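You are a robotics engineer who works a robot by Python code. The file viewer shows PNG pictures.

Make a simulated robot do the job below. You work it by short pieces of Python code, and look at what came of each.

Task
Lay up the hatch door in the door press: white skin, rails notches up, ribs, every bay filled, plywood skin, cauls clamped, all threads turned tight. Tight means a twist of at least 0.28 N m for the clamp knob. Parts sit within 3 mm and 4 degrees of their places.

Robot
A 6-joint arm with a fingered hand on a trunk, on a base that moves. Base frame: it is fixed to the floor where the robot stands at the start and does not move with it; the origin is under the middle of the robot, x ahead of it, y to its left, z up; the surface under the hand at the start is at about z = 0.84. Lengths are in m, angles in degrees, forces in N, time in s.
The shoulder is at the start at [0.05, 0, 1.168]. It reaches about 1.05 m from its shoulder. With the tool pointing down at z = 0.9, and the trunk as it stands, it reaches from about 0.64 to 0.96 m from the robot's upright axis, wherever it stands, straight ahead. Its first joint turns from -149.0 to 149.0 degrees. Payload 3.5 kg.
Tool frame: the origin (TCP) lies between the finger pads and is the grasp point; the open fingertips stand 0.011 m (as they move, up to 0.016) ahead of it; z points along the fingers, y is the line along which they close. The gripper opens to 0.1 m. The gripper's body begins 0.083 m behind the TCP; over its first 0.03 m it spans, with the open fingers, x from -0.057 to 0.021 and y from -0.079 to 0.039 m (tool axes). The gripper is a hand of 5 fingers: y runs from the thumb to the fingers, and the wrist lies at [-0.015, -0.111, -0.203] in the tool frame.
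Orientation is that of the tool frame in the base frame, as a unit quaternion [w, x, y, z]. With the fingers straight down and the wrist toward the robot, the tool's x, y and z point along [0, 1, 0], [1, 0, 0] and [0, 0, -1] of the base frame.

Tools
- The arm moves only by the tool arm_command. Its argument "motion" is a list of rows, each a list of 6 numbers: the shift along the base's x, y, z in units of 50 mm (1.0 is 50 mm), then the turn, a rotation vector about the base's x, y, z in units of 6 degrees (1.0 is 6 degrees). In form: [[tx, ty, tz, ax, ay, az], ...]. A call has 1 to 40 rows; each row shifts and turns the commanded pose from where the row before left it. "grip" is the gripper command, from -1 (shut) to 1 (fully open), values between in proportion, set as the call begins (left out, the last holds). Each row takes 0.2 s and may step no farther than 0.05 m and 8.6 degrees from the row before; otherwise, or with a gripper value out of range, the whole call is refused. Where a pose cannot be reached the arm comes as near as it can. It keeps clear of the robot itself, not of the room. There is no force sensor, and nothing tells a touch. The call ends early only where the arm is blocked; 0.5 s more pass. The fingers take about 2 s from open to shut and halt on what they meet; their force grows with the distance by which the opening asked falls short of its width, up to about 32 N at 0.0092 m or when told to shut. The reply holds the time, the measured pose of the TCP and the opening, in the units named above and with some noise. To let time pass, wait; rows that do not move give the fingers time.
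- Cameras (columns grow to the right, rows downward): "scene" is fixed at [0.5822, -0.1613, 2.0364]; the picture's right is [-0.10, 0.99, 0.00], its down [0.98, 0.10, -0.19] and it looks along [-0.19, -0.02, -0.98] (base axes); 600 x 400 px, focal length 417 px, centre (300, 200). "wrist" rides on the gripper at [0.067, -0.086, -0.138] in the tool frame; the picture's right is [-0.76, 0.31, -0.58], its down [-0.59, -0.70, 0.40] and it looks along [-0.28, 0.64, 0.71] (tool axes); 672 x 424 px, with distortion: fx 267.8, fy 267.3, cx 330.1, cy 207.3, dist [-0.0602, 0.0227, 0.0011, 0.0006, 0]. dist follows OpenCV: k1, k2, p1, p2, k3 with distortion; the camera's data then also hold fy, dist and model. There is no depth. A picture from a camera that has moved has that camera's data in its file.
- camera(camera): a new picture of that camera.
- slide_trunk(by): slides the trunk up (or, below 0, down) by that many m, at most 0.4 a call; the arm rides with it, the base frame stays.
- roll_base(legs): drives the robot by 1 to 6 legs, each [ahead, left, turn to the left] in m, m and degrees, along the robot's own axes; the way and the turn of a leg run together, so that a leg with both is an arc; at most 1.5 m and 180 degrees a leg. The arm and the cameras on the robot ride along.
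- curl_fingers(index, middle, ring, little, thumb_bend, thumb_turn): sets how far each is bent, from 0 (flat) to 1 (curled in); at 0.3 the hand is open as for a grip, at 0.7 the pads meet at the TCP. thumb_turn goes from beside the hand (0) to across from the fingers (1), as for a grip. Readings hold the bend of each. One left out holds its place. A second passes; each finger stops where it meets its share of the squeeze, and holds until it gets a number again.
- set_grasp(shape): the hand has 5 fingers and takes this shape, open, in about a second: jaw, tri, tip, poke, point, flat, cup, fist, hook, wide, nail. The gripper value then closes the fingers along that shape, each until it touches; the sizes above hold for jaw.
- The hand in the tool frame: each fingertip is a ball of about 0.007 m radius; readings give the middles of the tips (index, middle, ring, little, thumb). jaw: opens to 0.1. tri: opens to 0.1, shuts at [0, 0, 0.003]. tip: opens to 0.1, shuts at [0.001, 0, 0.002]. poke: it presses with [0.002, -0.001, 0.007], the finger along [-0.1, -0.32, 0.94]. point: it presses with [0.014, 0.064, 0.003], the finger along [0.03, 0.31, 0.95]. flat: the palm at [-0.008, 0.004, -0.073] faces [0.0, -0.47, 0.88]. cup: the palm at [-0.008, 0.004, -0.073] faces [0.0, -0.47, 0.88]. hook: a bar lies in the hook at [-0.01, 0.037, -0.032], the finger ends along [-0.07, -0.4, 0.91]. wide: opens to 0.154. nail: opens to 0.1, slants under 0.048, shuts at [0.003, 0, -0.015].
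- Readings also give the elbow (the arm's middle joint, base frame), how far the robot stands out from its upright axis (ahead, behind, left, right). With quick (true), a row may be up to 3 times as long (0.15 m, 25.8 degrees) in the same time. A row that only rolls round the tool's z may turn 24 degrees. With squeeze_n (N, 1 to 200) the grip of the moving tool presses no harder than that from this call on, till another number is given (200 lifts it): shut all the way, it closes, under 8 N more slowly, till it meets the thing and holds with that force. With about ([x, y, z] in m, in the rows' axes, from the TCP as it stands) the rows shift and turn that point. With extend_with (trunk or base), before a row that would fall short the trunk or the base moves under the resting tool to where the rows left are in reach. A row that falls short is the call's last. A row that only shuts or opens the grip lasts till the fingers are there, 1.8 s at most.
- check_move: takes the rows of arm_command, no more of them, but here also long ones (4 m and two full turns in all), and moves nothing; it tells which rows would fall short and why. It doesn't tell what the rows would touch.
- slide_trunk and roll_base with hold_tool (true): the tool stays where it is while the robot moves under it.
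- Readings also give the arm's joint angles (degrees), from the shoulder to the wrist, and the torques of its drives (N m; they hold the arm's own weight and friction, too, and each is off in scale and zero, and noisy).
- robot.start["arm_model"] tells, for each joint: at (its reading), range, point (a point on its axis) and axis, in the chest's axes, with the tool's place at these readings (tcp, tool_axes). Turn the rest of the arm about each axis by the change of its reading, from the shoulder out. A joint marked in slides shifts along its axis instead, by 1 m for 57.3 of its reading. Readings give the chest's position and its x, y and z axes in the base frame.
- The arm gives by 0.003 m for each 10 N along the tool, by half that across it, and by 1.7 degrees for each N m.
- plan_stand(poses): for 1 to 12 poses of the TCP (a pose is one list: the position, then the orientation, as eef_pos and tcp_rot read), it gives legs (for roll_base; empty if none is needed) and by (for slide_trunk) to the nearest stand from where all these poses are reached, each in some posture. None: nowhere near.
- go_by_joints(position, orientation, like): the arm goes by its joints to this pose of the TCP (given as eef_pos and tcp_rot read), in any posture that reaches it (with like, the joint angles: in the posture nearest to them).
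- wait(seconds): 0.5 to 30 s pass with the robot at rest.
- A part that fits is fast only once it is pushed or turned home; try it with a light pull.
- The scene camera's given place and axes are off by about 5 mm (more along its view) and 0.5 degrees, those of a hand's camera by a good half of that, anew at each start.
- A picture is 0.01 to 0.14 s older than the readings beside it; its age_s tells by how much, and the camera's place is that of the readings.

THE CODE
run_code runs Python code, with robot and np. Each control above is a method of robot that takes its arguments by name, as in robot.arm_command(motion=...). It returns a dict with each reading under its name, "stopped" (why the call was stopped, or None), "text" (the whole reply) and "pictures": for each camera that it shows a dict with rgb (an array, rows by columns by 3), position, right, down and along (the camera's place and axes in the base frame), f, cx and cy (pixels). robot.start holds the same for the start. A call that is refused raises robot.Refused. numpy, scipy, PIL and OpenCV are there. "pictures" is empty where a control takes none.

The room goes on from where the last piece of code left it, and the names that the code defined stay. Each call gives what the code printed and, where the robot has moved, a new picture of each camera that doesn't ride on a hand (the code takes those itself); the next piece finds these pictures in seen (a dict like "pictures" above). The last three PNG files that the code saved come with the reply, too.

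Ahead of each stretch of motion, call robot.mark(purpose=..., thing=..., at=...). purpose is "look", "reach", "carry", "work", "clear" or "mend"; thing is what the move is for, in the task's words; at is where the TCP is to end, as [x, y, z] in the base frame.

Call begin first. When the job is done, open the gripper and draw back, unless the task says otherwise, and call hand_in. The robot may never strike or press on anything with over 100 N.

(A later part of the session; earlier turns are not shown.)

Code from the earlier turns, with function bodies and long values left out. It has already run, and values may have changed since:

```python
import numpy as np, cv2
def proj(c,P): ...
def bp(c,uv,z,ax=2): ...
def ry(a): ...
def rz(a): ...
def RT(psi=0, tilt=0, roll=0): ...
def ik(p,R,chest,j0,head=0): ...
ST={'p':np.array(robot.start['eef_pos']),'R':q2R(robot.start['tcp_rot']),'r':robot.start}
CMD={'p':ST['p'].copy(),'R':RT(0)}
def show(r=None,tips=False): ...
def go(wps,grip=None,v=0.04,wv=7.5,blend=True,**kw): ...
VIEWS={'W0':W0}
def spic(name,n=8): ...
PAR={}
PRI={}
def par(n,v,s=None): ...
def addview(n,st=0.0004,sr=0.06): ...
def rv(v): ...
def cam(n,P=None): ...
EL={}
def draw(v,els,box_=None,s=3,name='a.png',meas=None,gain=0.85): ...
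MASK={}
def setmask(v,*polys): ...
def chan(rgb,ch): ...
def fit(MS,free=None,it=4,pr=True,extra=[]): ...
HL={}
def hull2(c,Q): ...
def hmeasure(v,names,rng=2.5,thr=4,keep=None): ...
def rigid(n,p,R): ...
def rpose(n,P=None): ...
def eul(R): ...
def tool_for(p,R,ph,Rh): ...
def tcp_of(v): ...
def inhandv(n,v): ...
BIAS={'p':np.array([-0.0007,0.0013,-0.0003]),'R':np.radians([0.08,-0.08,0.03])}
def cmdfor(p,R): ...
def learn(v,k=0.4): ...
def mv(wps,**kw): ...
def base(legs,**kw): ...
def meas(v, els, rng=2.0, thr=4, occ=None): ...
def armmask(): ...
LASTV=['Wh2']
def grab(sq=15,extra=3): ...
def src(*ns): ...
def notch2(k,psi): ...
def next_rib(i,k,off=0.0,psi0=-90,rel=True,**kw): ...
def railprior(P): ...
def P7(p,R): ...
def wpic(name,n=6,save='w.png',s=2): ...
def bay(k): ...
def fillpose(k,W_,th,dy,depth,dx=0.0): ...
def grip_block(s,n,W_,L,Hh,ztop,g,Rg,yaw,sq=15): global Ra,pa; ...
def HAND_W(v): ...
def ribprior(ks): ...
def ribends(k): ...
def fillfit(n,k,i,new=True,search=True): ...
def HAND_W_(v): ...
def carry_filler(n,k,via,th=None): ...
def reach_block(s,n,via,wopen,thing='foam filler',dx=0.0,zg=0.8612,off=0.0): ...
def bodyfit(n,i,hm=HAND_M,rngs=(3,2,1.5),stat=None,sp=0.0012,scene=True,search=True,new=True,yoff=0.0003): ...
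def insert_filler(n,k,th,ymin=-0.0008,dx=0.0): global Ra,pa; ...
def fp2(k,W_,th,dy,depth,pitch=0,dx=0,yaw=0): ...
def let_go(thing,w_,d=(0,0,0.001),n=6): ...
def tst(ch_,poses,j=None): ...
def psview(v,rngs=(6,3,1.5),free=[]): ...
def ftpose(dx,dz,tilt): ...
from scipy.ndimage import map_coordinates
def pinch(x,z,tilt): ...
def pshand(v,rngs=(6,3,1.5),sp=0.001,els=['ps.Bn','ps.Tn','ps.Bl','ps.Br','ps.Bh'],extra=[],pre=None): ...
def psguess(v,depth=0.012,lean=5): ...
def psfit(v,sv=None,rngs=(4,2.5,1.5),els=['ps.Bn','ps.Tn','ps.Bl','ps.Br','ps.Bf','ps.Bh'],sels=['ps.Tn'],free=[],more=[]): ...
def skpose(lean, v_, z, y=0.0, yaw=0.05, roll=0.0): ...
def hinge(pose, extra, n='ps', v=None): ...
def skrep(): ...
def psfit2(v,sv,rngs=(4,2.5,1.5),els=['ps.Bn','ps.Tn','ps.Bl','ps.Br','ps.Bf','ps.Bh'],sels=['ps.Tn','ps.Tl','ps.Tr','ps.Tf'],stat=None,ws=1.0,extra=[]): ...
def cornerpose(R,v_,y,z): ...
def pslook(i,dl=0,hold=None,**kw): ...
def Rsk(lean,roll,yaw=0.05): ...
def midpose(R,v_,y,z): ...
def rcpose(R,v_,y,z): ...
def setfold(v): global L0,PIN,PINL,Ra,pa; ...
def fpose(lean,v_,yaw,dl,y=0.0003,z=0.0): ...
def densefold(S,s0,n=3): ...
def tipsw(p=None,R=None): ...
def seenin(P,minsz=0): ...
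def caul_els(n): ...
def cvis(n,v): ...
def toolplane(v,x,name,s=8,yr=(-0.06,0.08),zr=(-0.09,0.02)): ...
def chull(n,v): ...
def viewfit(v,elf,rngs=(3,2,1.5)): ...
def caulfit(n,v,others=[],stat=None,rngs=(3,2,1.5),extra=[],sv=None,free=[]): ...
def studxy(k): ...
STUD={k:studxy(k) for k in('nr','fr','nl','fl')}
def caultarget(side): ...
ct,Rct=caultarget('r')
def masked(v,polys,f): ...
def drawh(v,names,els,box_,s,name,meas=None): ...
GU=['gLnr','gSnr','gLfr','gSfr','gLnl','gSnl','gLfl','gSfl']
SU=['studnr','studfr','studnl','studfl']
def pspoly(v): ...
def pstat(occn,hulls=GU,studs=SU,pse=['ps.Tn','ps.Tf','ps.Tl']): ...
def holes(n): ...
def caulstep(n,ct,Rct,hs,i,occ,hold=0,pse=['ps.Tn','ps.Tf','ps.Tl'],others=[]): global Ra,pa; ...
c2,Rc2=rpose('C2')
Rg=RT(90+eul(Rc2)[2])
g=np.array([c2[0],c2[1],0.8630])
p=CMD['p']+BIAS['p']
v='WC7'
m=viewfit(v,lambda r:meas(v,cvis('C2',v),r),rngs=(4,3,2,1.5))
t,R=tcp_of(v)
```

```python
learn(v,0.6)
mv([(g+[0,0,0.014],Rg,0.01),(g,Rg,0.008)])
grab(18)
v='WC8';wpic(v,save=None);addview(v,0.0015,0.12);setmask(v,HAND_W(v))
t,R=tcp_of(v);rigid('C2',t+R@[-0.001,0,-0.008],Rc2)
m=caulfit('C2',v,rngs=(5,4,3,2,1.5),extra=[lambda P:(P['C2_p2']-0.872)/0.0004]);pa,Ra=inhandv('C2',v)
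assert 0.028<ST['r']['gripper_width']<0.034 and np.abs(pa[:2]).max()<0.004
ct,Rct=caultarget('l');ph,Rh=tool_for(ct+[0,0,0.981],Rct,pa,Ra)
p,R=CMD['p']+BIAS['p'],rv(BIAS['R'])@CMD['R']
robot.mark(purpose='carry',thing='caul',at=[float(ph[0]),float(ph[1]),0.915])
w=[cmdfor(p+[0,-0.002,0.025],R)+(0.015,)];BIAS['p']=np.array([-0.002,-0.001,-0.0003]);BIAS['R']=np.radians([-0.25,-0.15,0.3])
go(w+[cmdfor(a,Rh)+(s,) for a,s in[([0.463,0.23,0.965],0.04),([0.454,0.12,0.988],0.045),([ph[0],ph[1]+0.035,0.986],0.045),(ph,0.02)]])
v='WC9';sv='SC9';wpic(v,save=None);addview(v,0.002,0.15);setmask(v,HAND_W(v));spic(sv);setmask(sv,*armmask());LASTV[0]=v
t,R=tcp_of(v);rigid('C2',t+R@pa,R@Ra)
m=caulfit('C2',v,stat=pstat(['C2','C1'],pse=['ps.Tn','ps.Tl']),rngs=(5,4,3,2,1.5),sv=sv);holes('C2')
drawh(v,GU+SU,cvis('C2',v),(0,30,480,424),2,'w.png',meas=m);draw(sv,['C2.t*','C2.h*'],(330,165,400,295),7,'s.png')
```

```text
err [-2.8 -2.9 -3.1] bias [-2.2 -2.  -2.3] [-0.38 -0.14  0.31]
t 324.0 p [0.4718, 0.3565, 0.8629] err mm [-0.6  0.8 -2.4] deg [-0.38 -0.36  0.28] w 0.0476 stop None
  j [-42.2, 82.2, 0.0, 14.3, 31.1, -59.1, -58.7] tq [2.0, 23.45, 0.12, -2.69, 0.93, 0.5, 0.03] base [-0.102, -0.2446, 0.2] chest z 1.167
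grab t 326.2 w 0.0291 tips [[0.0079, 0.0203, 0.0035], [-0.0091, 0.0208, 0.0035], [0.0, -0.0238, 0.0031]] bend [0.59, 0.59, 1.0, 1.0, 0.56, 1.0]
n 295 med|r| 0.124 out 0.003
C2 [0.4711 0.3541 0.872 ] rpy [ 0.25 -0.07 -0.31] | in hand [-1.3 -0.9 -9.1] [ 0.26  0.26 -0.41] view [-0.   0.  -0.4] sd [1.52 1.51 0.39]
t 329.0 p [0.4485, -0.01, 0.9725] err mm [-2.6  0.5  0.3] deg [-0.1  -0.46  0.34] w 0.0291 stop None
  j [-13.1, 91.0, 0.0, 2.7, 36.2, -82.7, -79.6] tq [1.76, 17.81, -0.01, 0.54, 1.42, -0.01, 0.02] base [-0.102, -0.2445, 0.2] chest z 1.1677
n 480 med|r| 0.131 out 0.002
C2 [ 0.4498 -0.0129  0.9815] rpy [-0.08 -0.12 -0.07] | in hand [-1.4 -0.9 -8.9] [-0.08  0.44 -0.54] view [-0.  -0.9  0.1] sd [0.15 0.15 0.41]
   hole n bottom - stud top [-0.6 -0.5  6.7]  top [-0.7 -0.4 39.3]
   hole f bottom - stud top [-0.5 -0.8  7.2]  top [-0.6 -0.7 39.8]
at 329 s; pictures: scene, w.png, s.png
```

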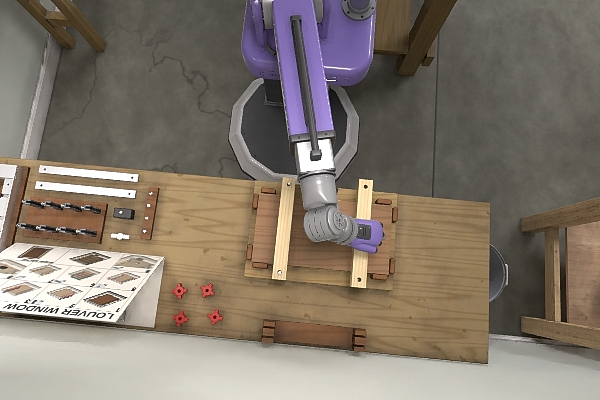

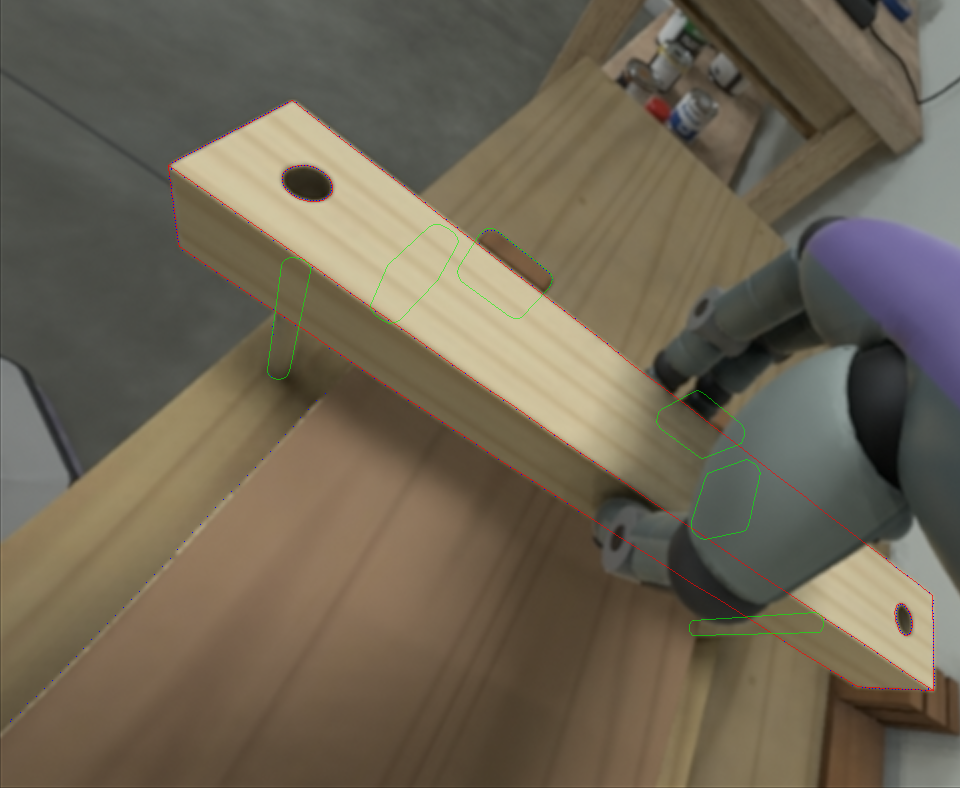

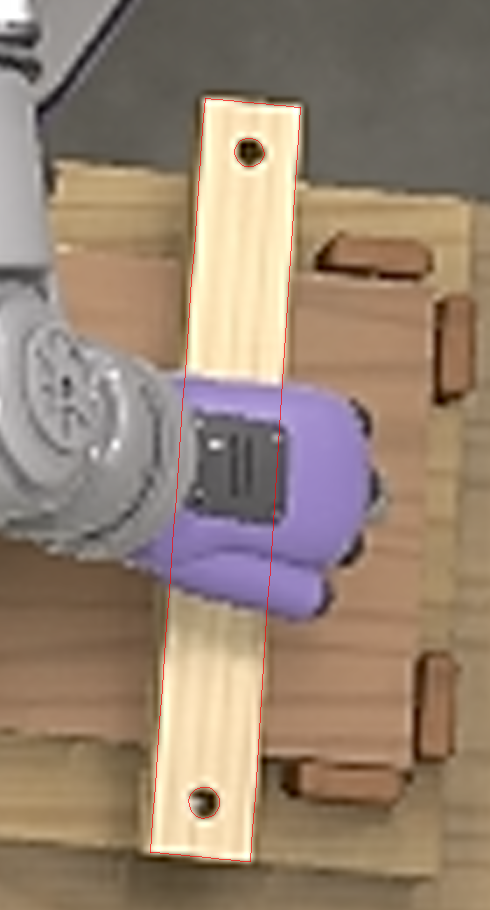

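```python
m=caulstep('C2',ct+[-0.0002,-0.0002,0],Rct,[(0.9765,0.005),(0.967,0.004)],10,['C2','C1'],pse=['ps.Tn','ps.Tl'])
```

```text
t 330.2 p [0.4487, -0.0103, 0.9581] err mm [-2.9 -0.2  0.4] deg [-0.19 -0.58  0.26] w 0.0291 stop None
  j [-13.2, 89.4, 0.0, 2.7, 36.1, -81.4, -80.3] tq [2.63, 17.08, -0.03, -0.15, 1.41, 0.11, -0.08] base [-0.102, -0.2446, 0.2] chest z 1.1677
n 500 med|r| 0.130 out 0.02
C2 [ 0.4503 -0.0122  0.9669] rpy [-0.44  0.65  0.52] | in hand [-2.  -0.9 -9. ] [-0.17  0.96  0.19] view [-1.   1.1 -0. ] sd [0.15 0.19 0.53]
   hole n bottom - stud top [-0.5 -1.2 -6.3]  top [-0.2 -0.9 26.3]
   hole f bottom - stud top [-0.5  1.  -9. ]  top [-0.2  1.2 23.6]
at 330 s; pictures: scene, w.png, s.png
```

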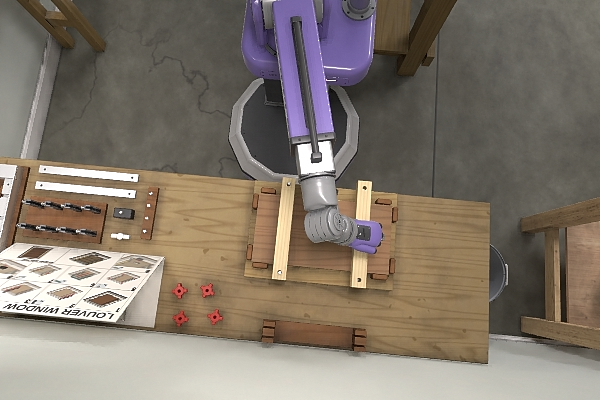

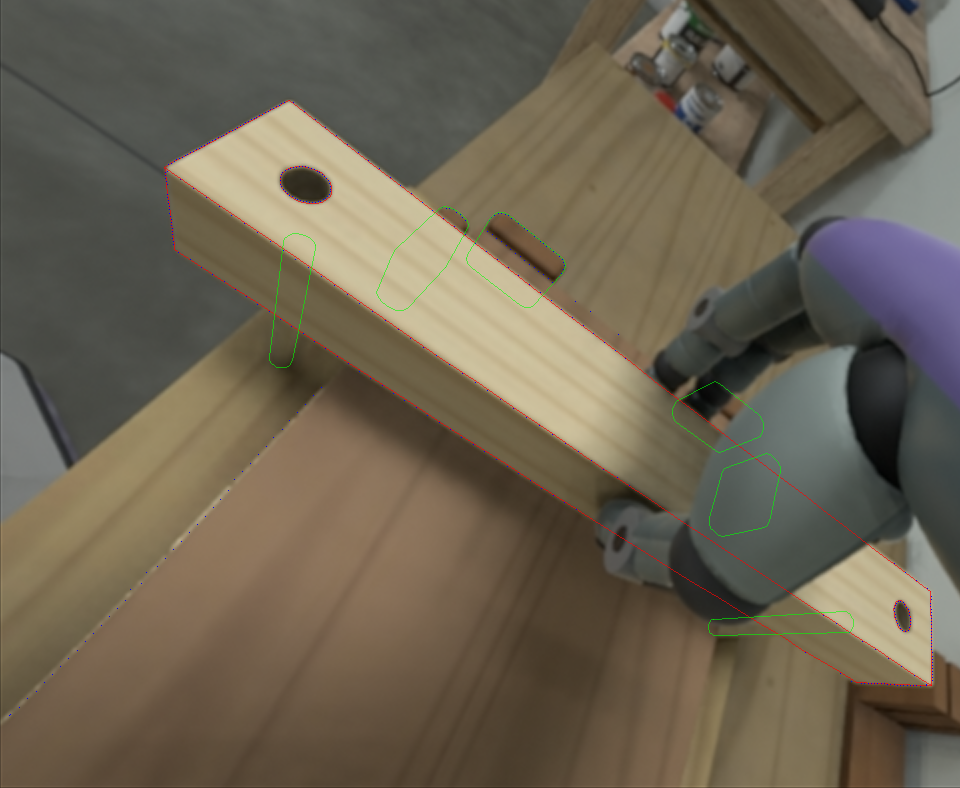

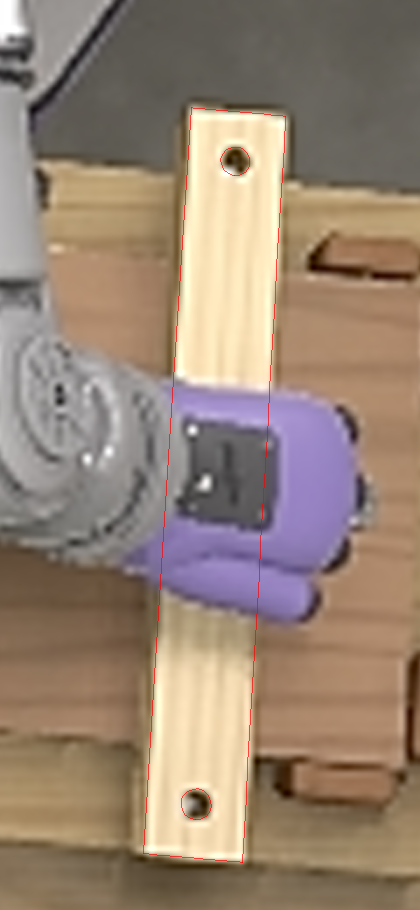

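```python
m=caulstep('C2',ct+[0.0002,0,0],rz(0.1)@ry(0.15)@Rct,[(0.958,0.008),(0.930,0.012),(0.9226,0.005)],11,['C2','C1'],pse=['ps.Tn','ps.Tl'])
```

```text
t 332.2 p [0.4498, -0.0107, 0.9143] err mm [-2.2 -0.5  0.9] deg [-0.17 -0.31 -0.01] w 0.0291 stop None
  j [-13.0, 84.5, 0.0, 2.8, 37.1, -76.9, -83.3] tq [2.41, 14.22, -0.08, -2.52, 0.83, -0.21, -0.09] base [-0.102, -0.2445, 0.2] chest z 1.1677
n 484 med|r| 0.139 out 0.023
C2 [ 0.4516 -0.0127  0.9227] rpy [0.01 0.11 0.46] | in hand [-2.  -0.9 -9.3] [-0.22  0.79  0.57] view [ 0.6 -1.6 -0.3] sd [0.13 0.09 0.14]
   hole n bottom - stud top [  1.1  -1.3 -51.6]  top [  1.2  -1.4 -19. ]
   hole f bottom - stud top [  1.1   0.5 -52. ]  top [  1.2   0.5 -19.4]
at 332 s; pictures: scene, w.png, s.png
```

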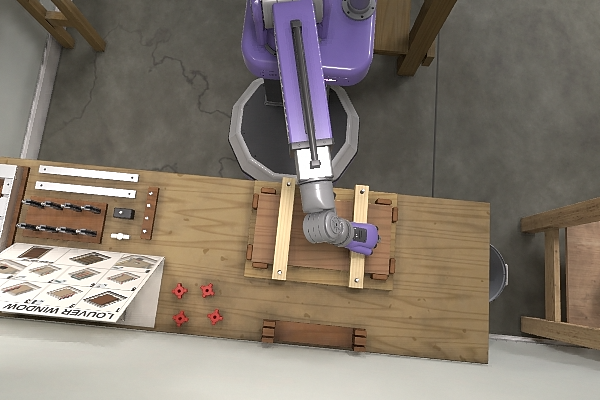

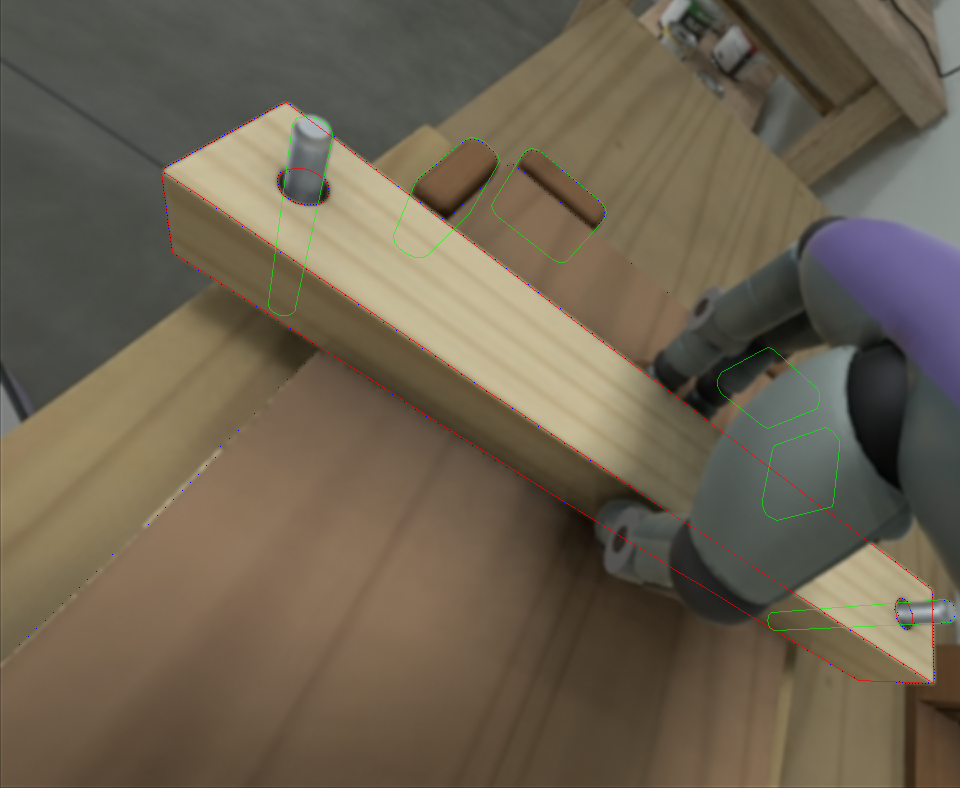

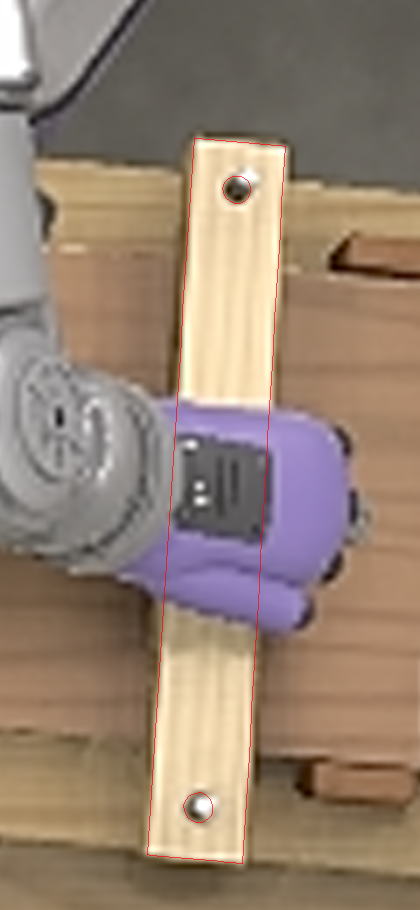

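```python
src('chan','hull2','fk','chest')
def krange(stud,by,bx=-0.102,z=0.955,cz=1.168):
    ch_=np.array([bx,by,cz]);d=STUD[stud][:2]-[bx+0.05,by];a0=np.degrees(np.arctan2(d[1],d[0]));ok=[]
    for sg in(1,-1):
        j=np.array([-a0,90,0,5,0,-53,0.])
        for dp in range(0,150,5):
            j,o=ik(np.r_[STUD[stud][:2],z],RT(a0+sg*dp),ch_,j)
            if o and 0.25<j[3]<18.7 and abs(j[5])<113: ok.append(sg*dp)
    ok=sorted(set(ok));seg=[];s=None
    for a in range(-150,155,5):
        if a in ok and s is None:s=a
        if a not in ok and s is not None: seg.append((round(s+a0),round(a-5+a0)));s=None
    return round(a0),seg
for by in(-0.245,-0.46,-0.50,-0.54,-0.60,-0.68):
    print(by,{k:krange(k,by) for k in STUD})
```

```text
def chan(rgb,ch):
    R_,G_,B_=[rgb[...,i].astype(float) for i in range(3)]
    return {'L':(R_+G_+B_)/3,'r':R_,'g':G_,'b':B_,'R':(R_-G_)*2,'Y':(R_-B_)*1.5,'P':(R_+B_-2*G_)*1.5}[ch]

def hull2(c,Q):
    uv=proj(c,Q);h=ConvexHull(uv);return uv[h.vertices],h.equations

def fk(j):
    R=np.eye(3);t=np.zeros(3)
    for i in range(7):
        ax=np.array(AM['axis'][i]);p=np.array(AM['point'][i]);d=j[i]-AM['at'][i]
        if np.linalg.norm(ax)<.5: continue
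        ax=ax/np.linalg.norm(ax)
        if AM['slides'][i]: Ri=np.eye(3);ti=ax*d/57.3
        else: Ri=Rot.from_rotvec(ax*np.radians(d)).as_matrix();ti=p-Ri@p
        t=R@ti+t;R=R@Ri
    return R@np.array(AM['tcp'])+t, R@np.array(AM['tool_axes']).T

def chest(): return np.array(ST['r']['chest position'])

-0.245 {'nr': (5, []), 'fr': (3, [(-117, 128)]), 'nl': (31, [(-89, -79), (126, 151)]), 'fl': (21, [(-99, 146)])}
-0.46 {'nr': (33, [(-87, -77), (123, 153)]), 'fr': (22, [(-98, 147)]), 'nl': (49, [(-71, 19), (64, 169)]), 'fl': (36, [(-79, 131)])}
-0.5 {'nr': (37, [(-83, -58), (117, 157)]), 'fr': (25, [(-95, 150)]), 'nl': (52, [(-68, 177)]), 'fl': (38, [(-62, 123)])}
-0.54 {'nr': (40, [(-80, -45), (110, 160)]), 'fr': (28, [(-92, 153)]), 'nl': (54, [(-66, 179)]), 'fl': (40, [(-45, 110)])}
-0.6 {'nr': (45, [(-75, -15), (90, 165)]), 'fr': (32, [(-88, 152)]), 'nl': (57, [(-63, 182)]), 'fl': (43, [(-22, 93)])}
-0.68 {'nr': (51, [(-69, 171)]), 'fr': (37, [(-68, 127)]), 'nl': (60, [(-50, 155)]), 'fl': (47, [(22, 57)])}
at 332 s; pictures: none, as the robot has not moved
```

```python
show(tips=True)
for k,v_,s in[('kR',0.0125,0.002),('kH',0.023,0.003),('kRl',0.0215,0.002),('kW',0.005,0.002),('kz0',0.0005,0.001),('kz1',0.015,0.003),('kh',0.004,0.001),('kc',0.0012,0.001)]: par(k,v_,s)
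def knob_els(n):
    th=np.linspace(0,2*np.pi,32,endpoint=False)
    def hub(P):
        p,R=rpose(n,P);c=np.c_[P['kR']*np.cos(th),P['kR']*np.sin(th),0*th]
        return p+np.r_[c,c-[0,0,P['kH']]]@R.T
    HL[n+'.hub']=dict(f=hub,ch='R',pol=1)
    for i in range(4):
        def lobe(P,i=i):
            p,R=rpose(n,P);t=np.linspace(-np.pi/2,np.pi/2,11);o=[]
            for dz,dr in((P['kz0'],P['kc']),(P['kz0']+P['kc'],0),(P['kz1']-P['kc'],0),(P['kz1'],P['kc'])):
                r=P['kW']-dr;o.append(np.c_[np.r_[P['kRl']-P['kW']+r*np.cos(t),0.008,0.008],np.r_[r*np.sin(t),r,-r],np.full(13,-dz)])
            return p+np.concatenate(o)@(R@rz(90*i)).T
        HL[n+'.l%d'%i]=dict(f=lobe,ch='R',pol=1)
    def hole(P,t):
        p,R=rpose(n,P);t=np.asarray(t)*2*np.pi;return p+np.c_[P['kh']*np.cos(t),P['kh']*np.sin(t),0*t]@R.T
    EL[n+'.h']=dict(EL['ps.Th'],f=hole)
def kparts(n): return [n+'.hub']+[n+'.l%d'%i for i in range(4)]
def kmeas(v,n,rng,hole=True,thr=8):
    c=cam(v);eqs={e:hull2(c,HL[e]['f'](PAR))[1] for e in kparts(n)};out=[];mg=1.0 if v[0]=='W' else 0.4
    for e in kparts(n):
        def keep(a,nr,e=e):
            ok=np.ones(len(a),bool)
            for o,eq in eqs.items():
                if o!=e: ok&=(a@eq[:,:2].T+eq[:,2]).max(1)>mg
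            return ok
        out+=hmeasure(v,[e],rng,thr,keep)
    for x in out: x['pol']=0
    if hole: out+=meas(v,[n+'.h'],min(rng,2) if v[0]=='W' else 1.0,thr=5)
    return out
spic('SK0');setmask('SK0',*armmask())
c=cam('SK0');red=chan(c['rgb'],'R')
KN={}
for k in('nr','nl','fr','fl'):
    p=np.array([PAR['k_%sx'%k],PAR['k_%sy'%k],0.8612]);t=np.radians(np.arange(0,360,3));uv=proj(c,p+np.c_[0.017*np.cos(t),0.017*np.sin(t),0*t-0.004])
    f=map_coordinates(red,[uv[:,1],uv[:,0]],order=1);a=np.degrees(np.angle((f*np.exp(4j*t)).sum()))/4
    n='K'+k;rigid(n,p,rz(a));knob_els(n);KN[k]=n;print(n,p,round(a,1))
for v in('Wg2','Wg0'):
    if v+'_t0' not in PAR: addview(v,0.0015,0.1)
    if v not in MASK: setmask(v,HAND_W(v))
drawh('Wg2',kparts('Knl'),['Knl.h'],(280,135,370,220),10,'a.png')
drawh('Wg0',sum([kparts(n) for n in KN.values()],[]),[n+'.h' for n in KN.values()],(310,40,430,170),7,'b.png')
drawh('SK0',sum([kparts(n) for n in KN.values()],[]),[n+'.h' for n in KN.values()],(165,275,230,332),14,'c.png')
```

```text
t 332.2 p [0.4498, -0.0107, 0.9143] err mm [-2.2 -0.5  0.9] deg [-0.17 -0.31 -0.01] w 0.0291 stop None
  j [-13.0, 84.5, 0.0, 2.8, 37.1, -76.9, -83.3] tq [2.41, 14.22, -0.08, -2.52, 0.83, -0.21, -0.09] base [-0.102, -0.2445, 0.2] chest z 1.1677
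  tips [[0.0079, 0.0203, 0.0035], [-0.0091, 0.0208, 0.0035], [-0.0232, -0.0181, -0.0558], [-0.0316, -0.0171, -0.0629], [-0.0014, -0.0242, 0.0028]] bend [0.59, 0.59, 1.0, 1.0, 0.57, 1.0]
Knr [ 0.64317427 -0.48325274  0.8612    ] 10.6
Knl [ 0.63466667 -0.40744043  0.8612    ] -25.2
Kfr [ 0.71528764 -0.46995969  0.8612    ] -4.9
Kfl [ 0.70237668 -0.37722142  0.8612    ] -6.7
at 332 s; pictures: a.png, b.png, c.png
```

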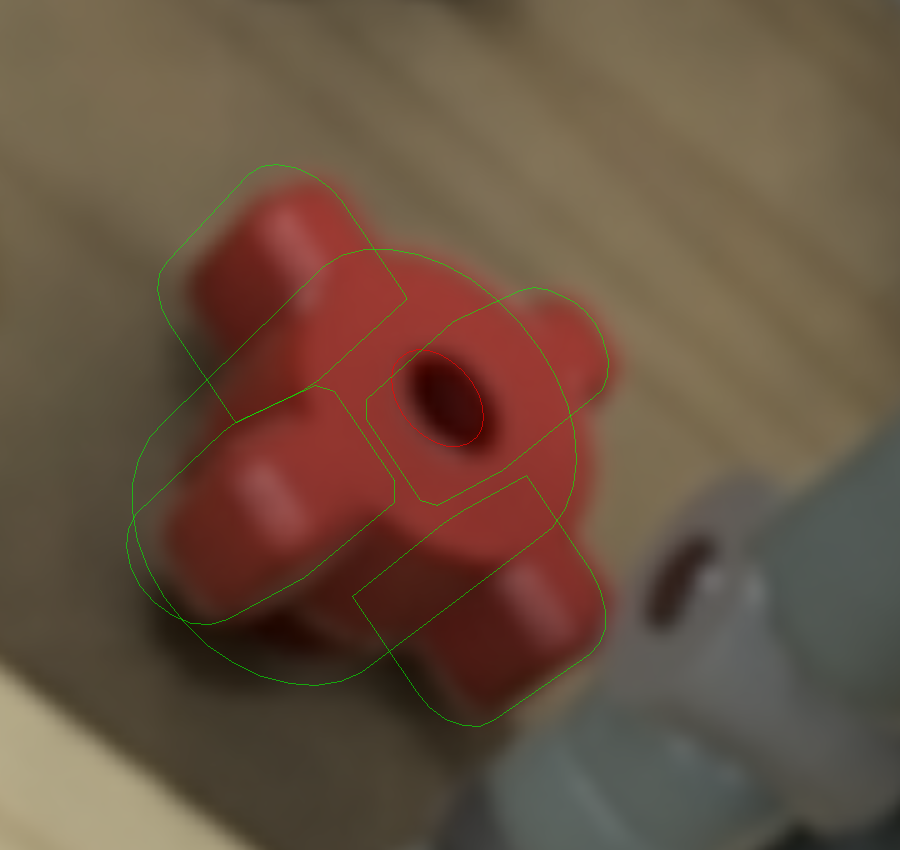

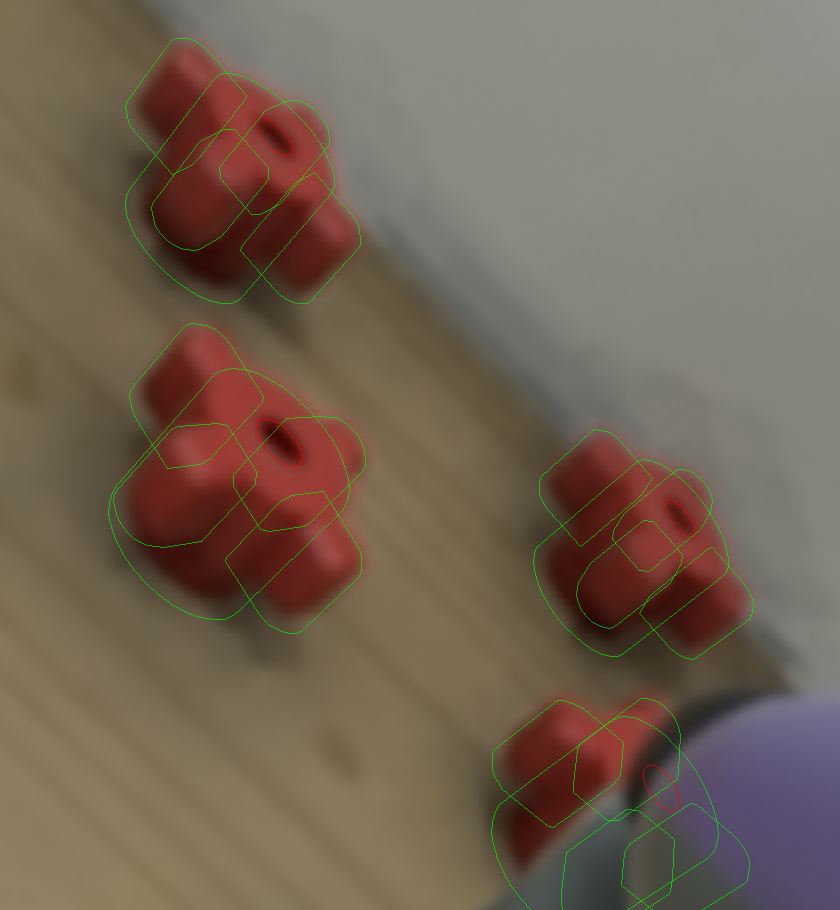

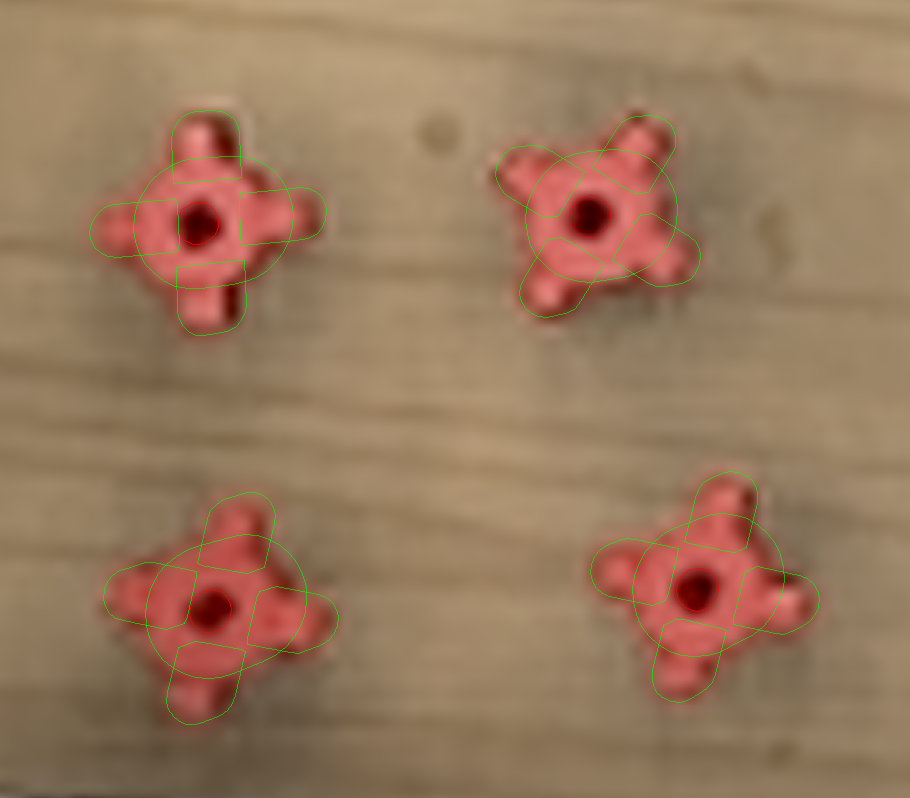

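```python
for k,v_,s in[('kR',0.013,0.002),('kH',0.023,0.002),('kRb',0.010,0.002),('kHh',0.013,0.003),('kRl',0.0208,0.002),('kW',0.0045,0.002),('kz0',0.0002,0.0006),('kz1',0.013,0.003),('kc',0.003,0.001)]: par(k,v_,s)
def knob_els(n):
    th=np.linspace(0,2*np.pi,32,endpoint=False)
    def cyl(r,z0,z1):
        def f(P):
            p,R=rpose(n,P);c=np.c_[P[r]*np.cos(th),P[r]*np.sin(th),0*th]
            return p+np.r_[c-[0,0,P[z0] if z0 else 0],c-[0,0,P[z1]]]@R.T
        return f
    HL[n+'.hub']=dict(f=cyl('kR',None,'kHh'),ch='R',pol=1);HL[n+'.boss']=dict(f=cyl('kRb','kHh','kH'),ch='R',pol=1)
    D=np.array([(np.cos(a)*np.cos(b),np.sin(a)*np.cos(b),np.sin(b)) for a in np.radians([0,30,60,90]) for b in np.radians([0,30,60,90])])
    for i in range(4):
        def lobe(P,i=i):
            p,R=rpose(n,P);r=P['kc'];o=[]
            for sy in(1,-1):
                for sz,z in((1,-P['kz0']-r),(-1,-P['kz1']+r)):
                    o.append(np.array([P['kRl']-r,sy*(P['kW']-r),z])+r*D*[1,sy,sz]);o.append(np.array([0.008,sy*(P['kW']-r),z])+r*D[12:]*[0,sy,sz])
            return p+np.concatenate(o)@(R@rz(90*i)).T
        HL[n+'.l%d'%i]=dict(f=lobe,ch='R',pol=1)
    def hole(P,t):
        p,R=rpose(n,P);t=np.asarray(t)*2*np.pi;return p+np.c_[P['kh']*np.cos(t),P['kh']*np.sin(t),0*t]@R.T
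    EL[n+'.h']=dict(EL['ps.Th'],f=hole)
def kparts(n): return [n+'.hub',n+'.boss']+[n+'.l%d'%i for i in range(4)]
for n in KN.values(): knob_els(n)
ex=[lambda P:np.array([P[n+'_q%d'%k] for n in KN.values() for k in(0,1)])/0.0003,lambda P:np.array([P[n+'_p2']-P['Knl_p2'] for n in('Knr','Kfr','Kfl')])/0.00005,lambda P:(P['Knl_p2']-P['kH']-0.838)/0.0005]
for rng in(3,2,1.5):
    m=kmeas('Wg2','Knl',rng)+sum([kmeas('Wg0',n,rng) for n in('Knl','Kfl','Kfr')],[])+sum([kmeas('SK0',n,min(rng,1.3)) for n in KN.values()],[])
    fit(m,['Kn*','Kf*','kR','kH','kRb','kHh','kRl','kW','kz0','kz1','kc','kh','Wg2_*','Wg0_*'],extra=ex,it=3)
print({k:round(PAR[k]*1e3,2) for k in('kR','kH','kRb','kHh','kRl','kW','kz0','kz1','kc','kh')})
for n in KN.values(): print(n,np.round(rpose(n)[0],4),eul(rpose(n)[1]))
drawh('Wg2',kparts('Knl'),['Knl.h'],(280,135,370,220),10,'a.png',meas=m)
drawh('Wg0',sum([kparts(n) for n in KN.values()],[]),[n+'.h' for n in KN.values()],(310,40,430,170),7,'b.png',meas=m)
```

```text
n 467 med|r| 0.132 out 0.011
n 454 med|r| 0.146 out 0.002
n 453 med|r| 0.131 out 0.002
{'kR': np.float64(12.56), 'kH': np.float64(21.64), 'kRb': np.float64(10.07), 'kHh': np.float64(13.5), 'kRl': np.float64(20.53), 'kW': np.float64(4.47), 'kz0': np.float64(-0.2), 'kz1': np.float64(13.66), 'kc': np.float64(3.42), 'kh': np.float64(4.15)}
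Knr [ 0.6434 -0.4843  0.8604] [-0.    0.   10.48]
Knl [ 0.6348 -0.4082  0.8604] [  0.    -0.   -24.97]
Kfr [ 0.7155 -0.4709  0.8604] [ 0.    0.   -5.58]
Kfl [ 0.7028 -0.3778  0.8604] [ 0.    0.   -6.73]
at 332 s; pictures: a.png, b.png
```

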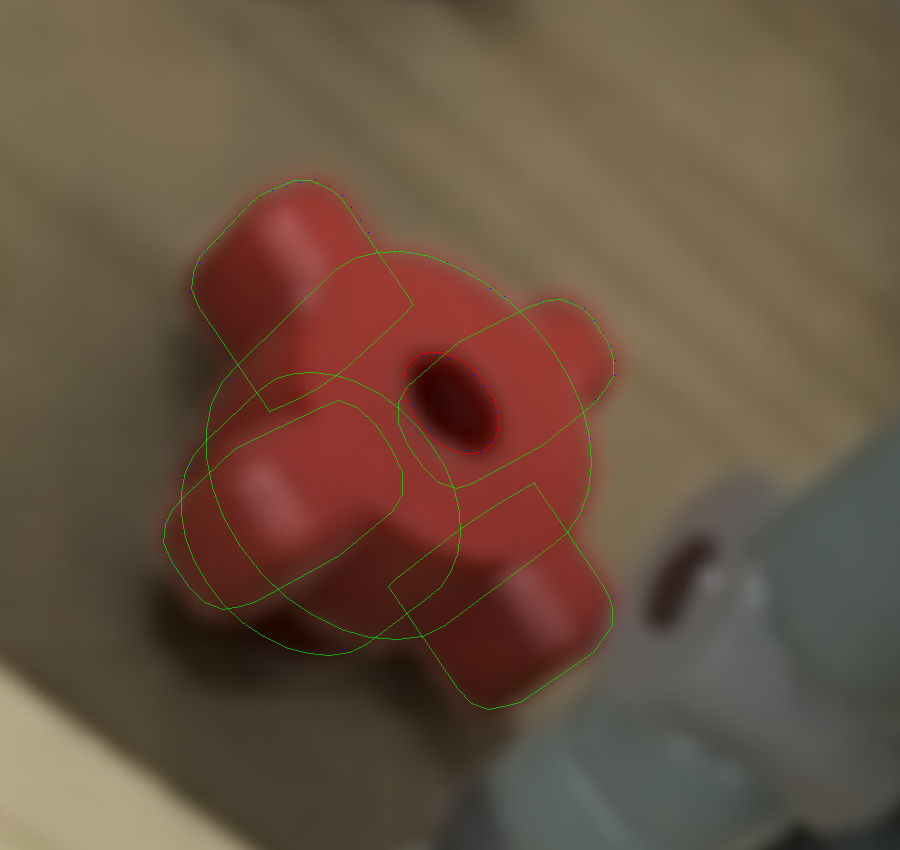

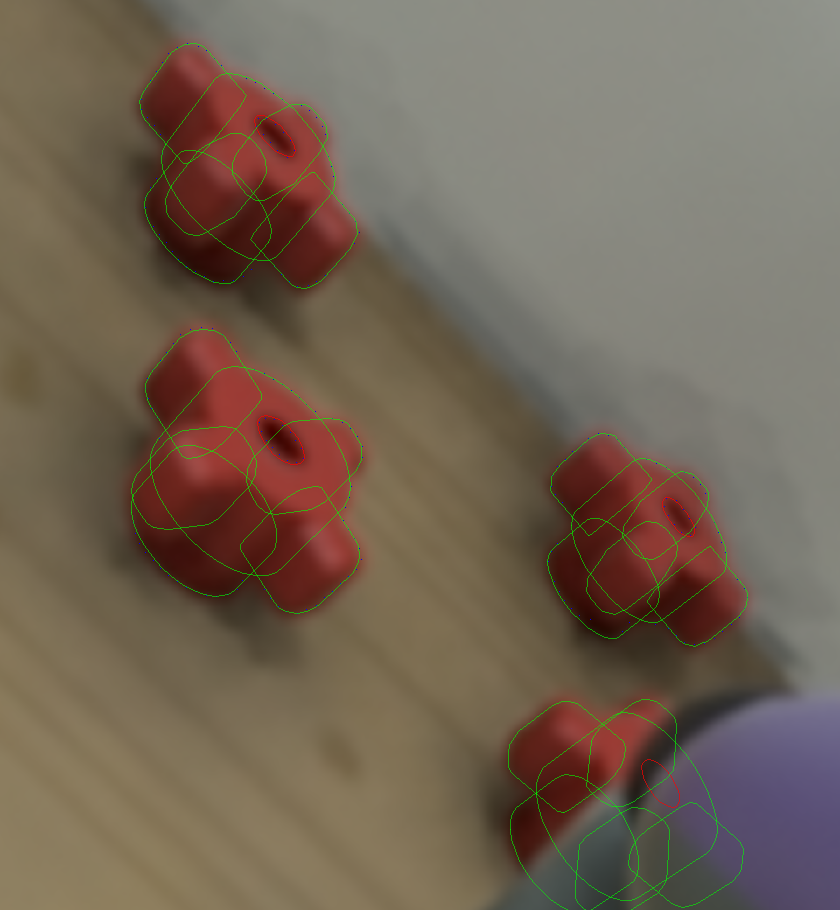

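```python
let_go('caul',0.040,d=(0,0,0.0005),n=4)
n='Knl';k0,Rk=rpose(n);psi=eul(Rk)[2]+45;Rg=RT(psi);KOFF=np.array([0,0.0016,0]);g=k0+Rg@KOFF+[0,0,-0.0033]
p,R=CMD['p']+BIAS['p'],rv(BIAS['R'])@CMD['R']
robot.mark(purpose='reach',thing='clamp knob',at=[float(x) for x in g])
mv([(p+[0,0,0.034],R,0.018),([0.50,-0.06,0.975],RT(68),0.04),([g[0]-0.003,g[1]+0.25,0.972],Rg,0.04)],wv=8.3)
base([[0.0,-0.243,0]])
v='WK1';wpic(v,save=None);addview(v,0.002,0.15);setmask(v,HAND_W(v));spic('SK1');setmask('SK1',*armmask())
drawh(v,sum([kparts(n_) for n_ in KN.values()],[]),[n_+'.h' for n_ in KN.values()],(100,100,450,400),3,'w.png')
```

```text
t 334.1 w 0.0399 [0.54, 0.54, 0.94, 0.96, 0.54, 1.0]
t 336.9 p [0.6323, -0.1551, 0.972] err mm [-3.   1.5 -0.3] deg [-0.08  0.29  0.22] w 0.0399 stop None
  j [-3.3, 90.8, 0.0, 6.0, 12.1, -55.8, -20.2] tq [2.1, 18.11, 0.08, 0.27, 0.65, 0.82, -0.02] base [-0.102, -0.2446, 0.2] chest z 1.1677
t 338.8 p [0.632, -0.4023, 0.9715] err mm [-2.  -1.  -0.3] deg [-0.25 -0.15  0.3 ] w 0.0399 stop None
  j [-3.4, 90.8, 0.0, 6.0, 11.9, -55.6, -20.1] tq [2.33, 19.17, 0.01, 0.47, 0.41, 0.87, -0.01] base [-0.1007, -0.4882, 0.1] chest z 1.1682
[-0.1007, -0.4867, 1.1682] [1.0, -0.0033, -0.0008]
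at 339 s; pictures: scene, w.png
```

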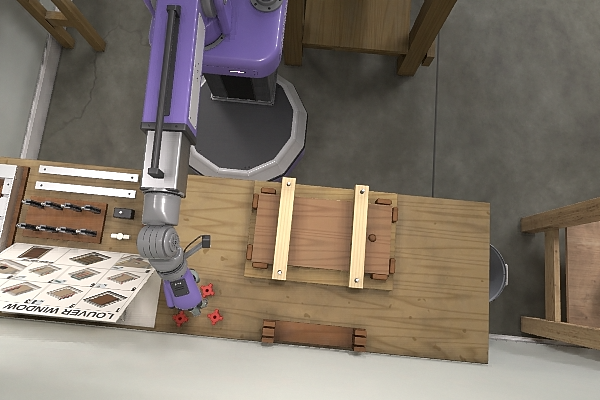

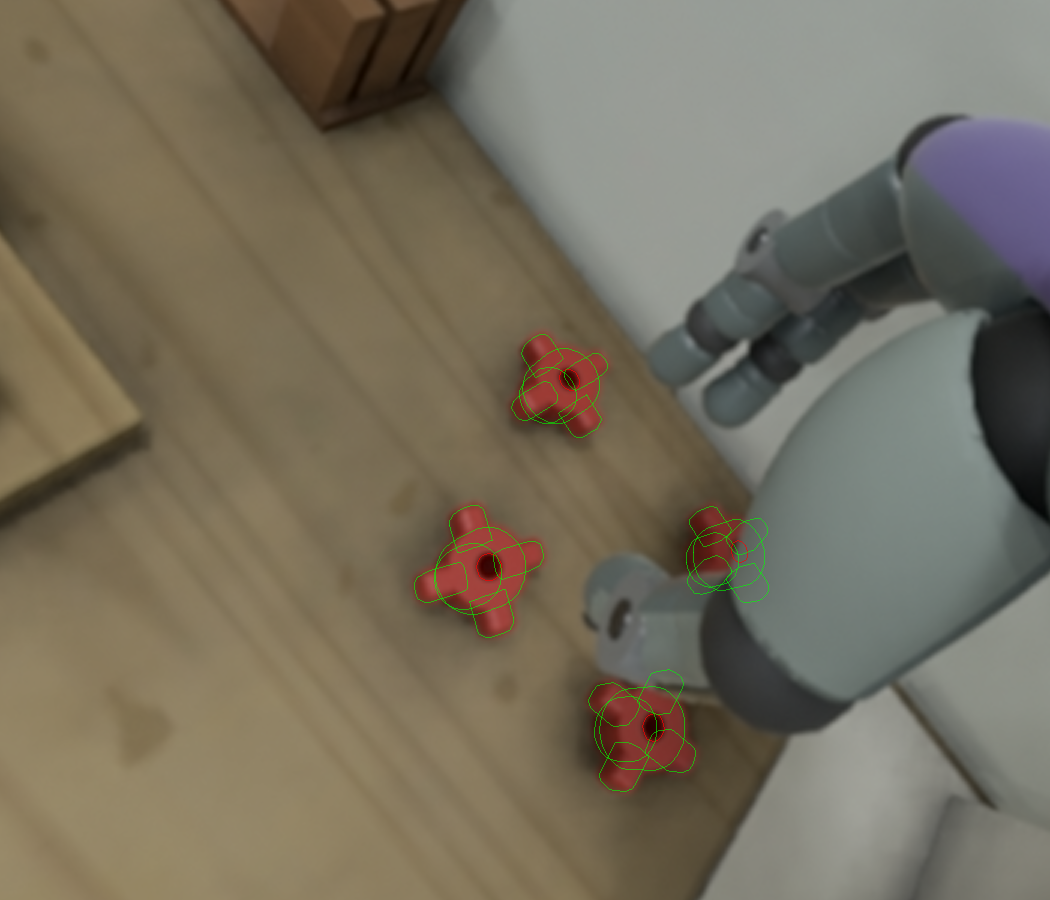

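```python
print(np.round(bp(cam('WK1'),np.array([[100+470/3,100+135/3],[100+640/3,100+345/3],[100+745/3,100+485/3]]),0.838),4))
m=viewfit(v,lambda r:sum([kmeas(v,n_,r) for n_ in('Knl','Kfl','Knr')],[]));learn(v,0.7)
mv([(g+[0,0,0.05],Rg,0.035),(g+[0,0,0.022],Rg,0.018)])
v='WK2';wpic(v,save=None);addview(v,0.002,0.15);setmask(v,HAND_W(v))
m=viewfit(v,lambda r:sum([kmeas(v,n_,r) for n_ in('Knl','Kfl','Knr')],[]))
def ktips(n,v):
    t,R=tcp_of(v);p,Rn=rpose(n);T=t+np.array(VIEWS[v]['rd']['fingertips'])[[0,1,4]]@R.T;h=np.degrees(np.arctan2(R[1,1],R[0,1]))
    print('tips rel knob (tool x,y, down)',np.round((T-p)@RT(h)*1e3,1).tolist(),'lobe angle to pinch',round((eul(Rn)[2]-h)%90,1))
ktips(n,v)
drawh(v,sum([kparts(n_) for n_ in KN.values()],[]),[n_+'.h' for n_ in KN.values()],(200,140,420,360),4,'w.png',meas=m)
```

```text
[[ 0.756  -0.2695  0.838 ]
 [ 0.7593 -0.3862  0.838 ]
 [ 0.7575 -0.4637  0.838 ]]
n 246 med|r| 0.194 out 0.008
tcp [ 0.6314 -0.4034  0.9705] - cmd [-2.6 -2.1 -1.3] [-0.19 -0.51  0.38] view [-0.8  0.2 -2.3] sd [0.45 0.46 0.35]
err [-2.4 -1.8 -1. ] bias [-2.3 -1.6 -0.8] [-0.21 -0.4   0.35]
t 340.6 p [0.6362, -0.4082, 0.8814] err mm [-2.4 -2.2  1.4] deg [-0.49 -0.21  0.02] w 0.0399 stop None
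  j [-2.9, 82.0, 0.0, 6.5, 13.8, -47.1, -23.3] tq [2.36, 19.29, -0.12, -2.82, 0.55, 0.79, -0.09] base [-0.1007, -0.4879, 0.1] chest z 1.1682
n 170 med|r| 0.290 out 0.018
tcp [ 0.6367 -0.4091  0.8789] - cmd [-1.9 -3.1 -1.1] [-0.38 -0.65  0.12] view [-1.1  0.4 -2. ] sd [0.26 0.27 0.29]
tips rel knob (tool x,y, down) [[7.8, 28.1, -14.4], [-11.0, 28.8, -14.3], [-2.0, -25.4, -15.3]] lobe angle to pinch 45.2
at 341 s; pictures: scene, w.png
```

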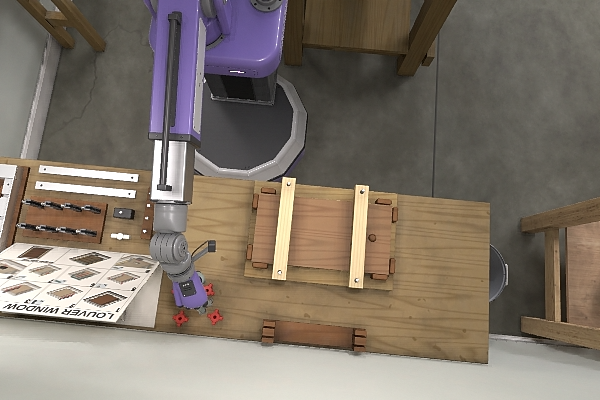

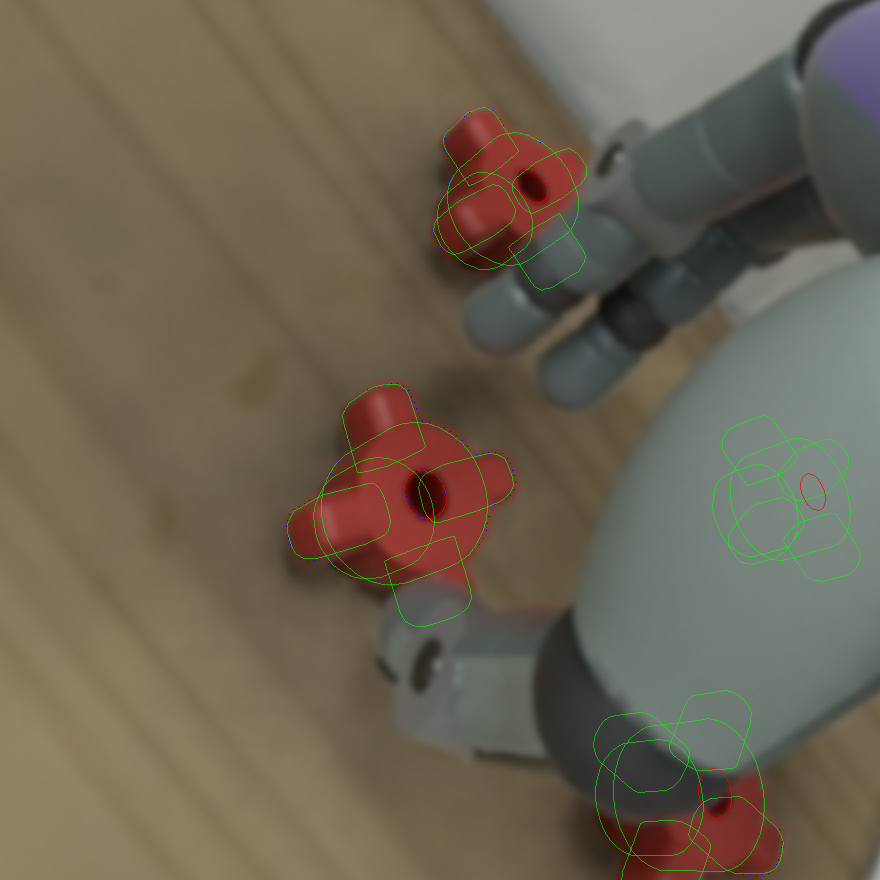

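```python
for vv in('WK1','WK2'):
    for k in range(3): PRI[vv+'_t%d'%k]=(0,0.001)
ex=[lambda P:np.array([P[n+'_q%d'%k] for n in KN.values() for k in(0,1)])/0.0003,lambda P:np.array([P[n+'_p2']-P['Knl_p2'] for n in('Knr','Kfr','Kfl')])/0.00005,lambda P:(P['Knl_p2']-P['kH']-0.8383)/0.0005]
for rng in(2,1.5):
    m=kmeas('Wg2','Knl',rng)+sum([kmeas('Wg0',n_,rng) for n_ in('Knl','Kfl','Kfr')],[])+sum([kmeas('SK0',n_,1.3) for n_ in KN.values()],[])+sum([kmeas(vv,n_,rng) for n_ in('Knl','Kfl','Knr') for vv in('WK1','WK2')],[])
    fit(m,['Kn*','Kf*','kR','kH','kRb','kHh','kRl','kW','kz0','kz1','kc','kh','Wg2_*','Wg0_*','WK1_*','WK2_*'],extra=ex,it=3)
print({k:round(float(PAR[k])*1e3,2) for k in('kR','kH','kRb','kHh','kRl','kW','kz0','kz1','kc','kh')})
for n_ in KN.values(): print(n_,np.round(rpose(n_)[0],4),eul(rpose(n_)[1]))
for vv in('Wg2','Wg0','WK1','WK2'): print(vv,np.round([PAR[vv+'_t%d'%k]*1e3 for k in range(3)],1),round(float(np.median(np.concatenate([x['r'] for x in m if x['v']==vv and 'hf' in x]))),2))
ktips('Knl','WK2');print(np.round((tcp_of('WK2')[0]-CMD['p'])*1e3,1))
```

```text
n 862 med|r| 0.146 out 0.007
n 875 med|r| 0.144 out 0.005
{'kR': 12.84, 'kH': 21.64, 'kRb': 10.31, 'kHh': 12.98, 'kRl': 20.56, 'kW': 4.61, 'kz0': -0.21, 'kz1': 13.7, 'kc': 3.27, 'kh': 4.2}
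Knr [ 0.6434 -0.4836  0.8608] [ 0.   0.  10.2]
Knl [ 0.635  -0.408   0.8608] [ -0.     0.   -24.83]
Kfr [ 0.7155 -0.4709  0.8608] [-0.    0.   -5.64]
Kfl [ 0.7026 -0.3777  0.8608] [-0.    0.   -6.86]
Wg2 [ 1.5  0.4 -1.6] -0.04
Wg0 [-0.7 -1.4  0.6] 0.11
WK1 [ 0.3 -0.4 -1.8] -0.02
WK2 [-0.4  0.1 -1. ] -0.12
tips rel knob (tool x,y, down) [[8.0, 27.9, -14.5], [-10.8, 28.6, -14.3], [-1.8, -25.6, -15.5]] lobe angle to pinch 45.3
[-1.9 -2.8 -0.6]
at 341 s; pictures: none, as the robot has not moved
```

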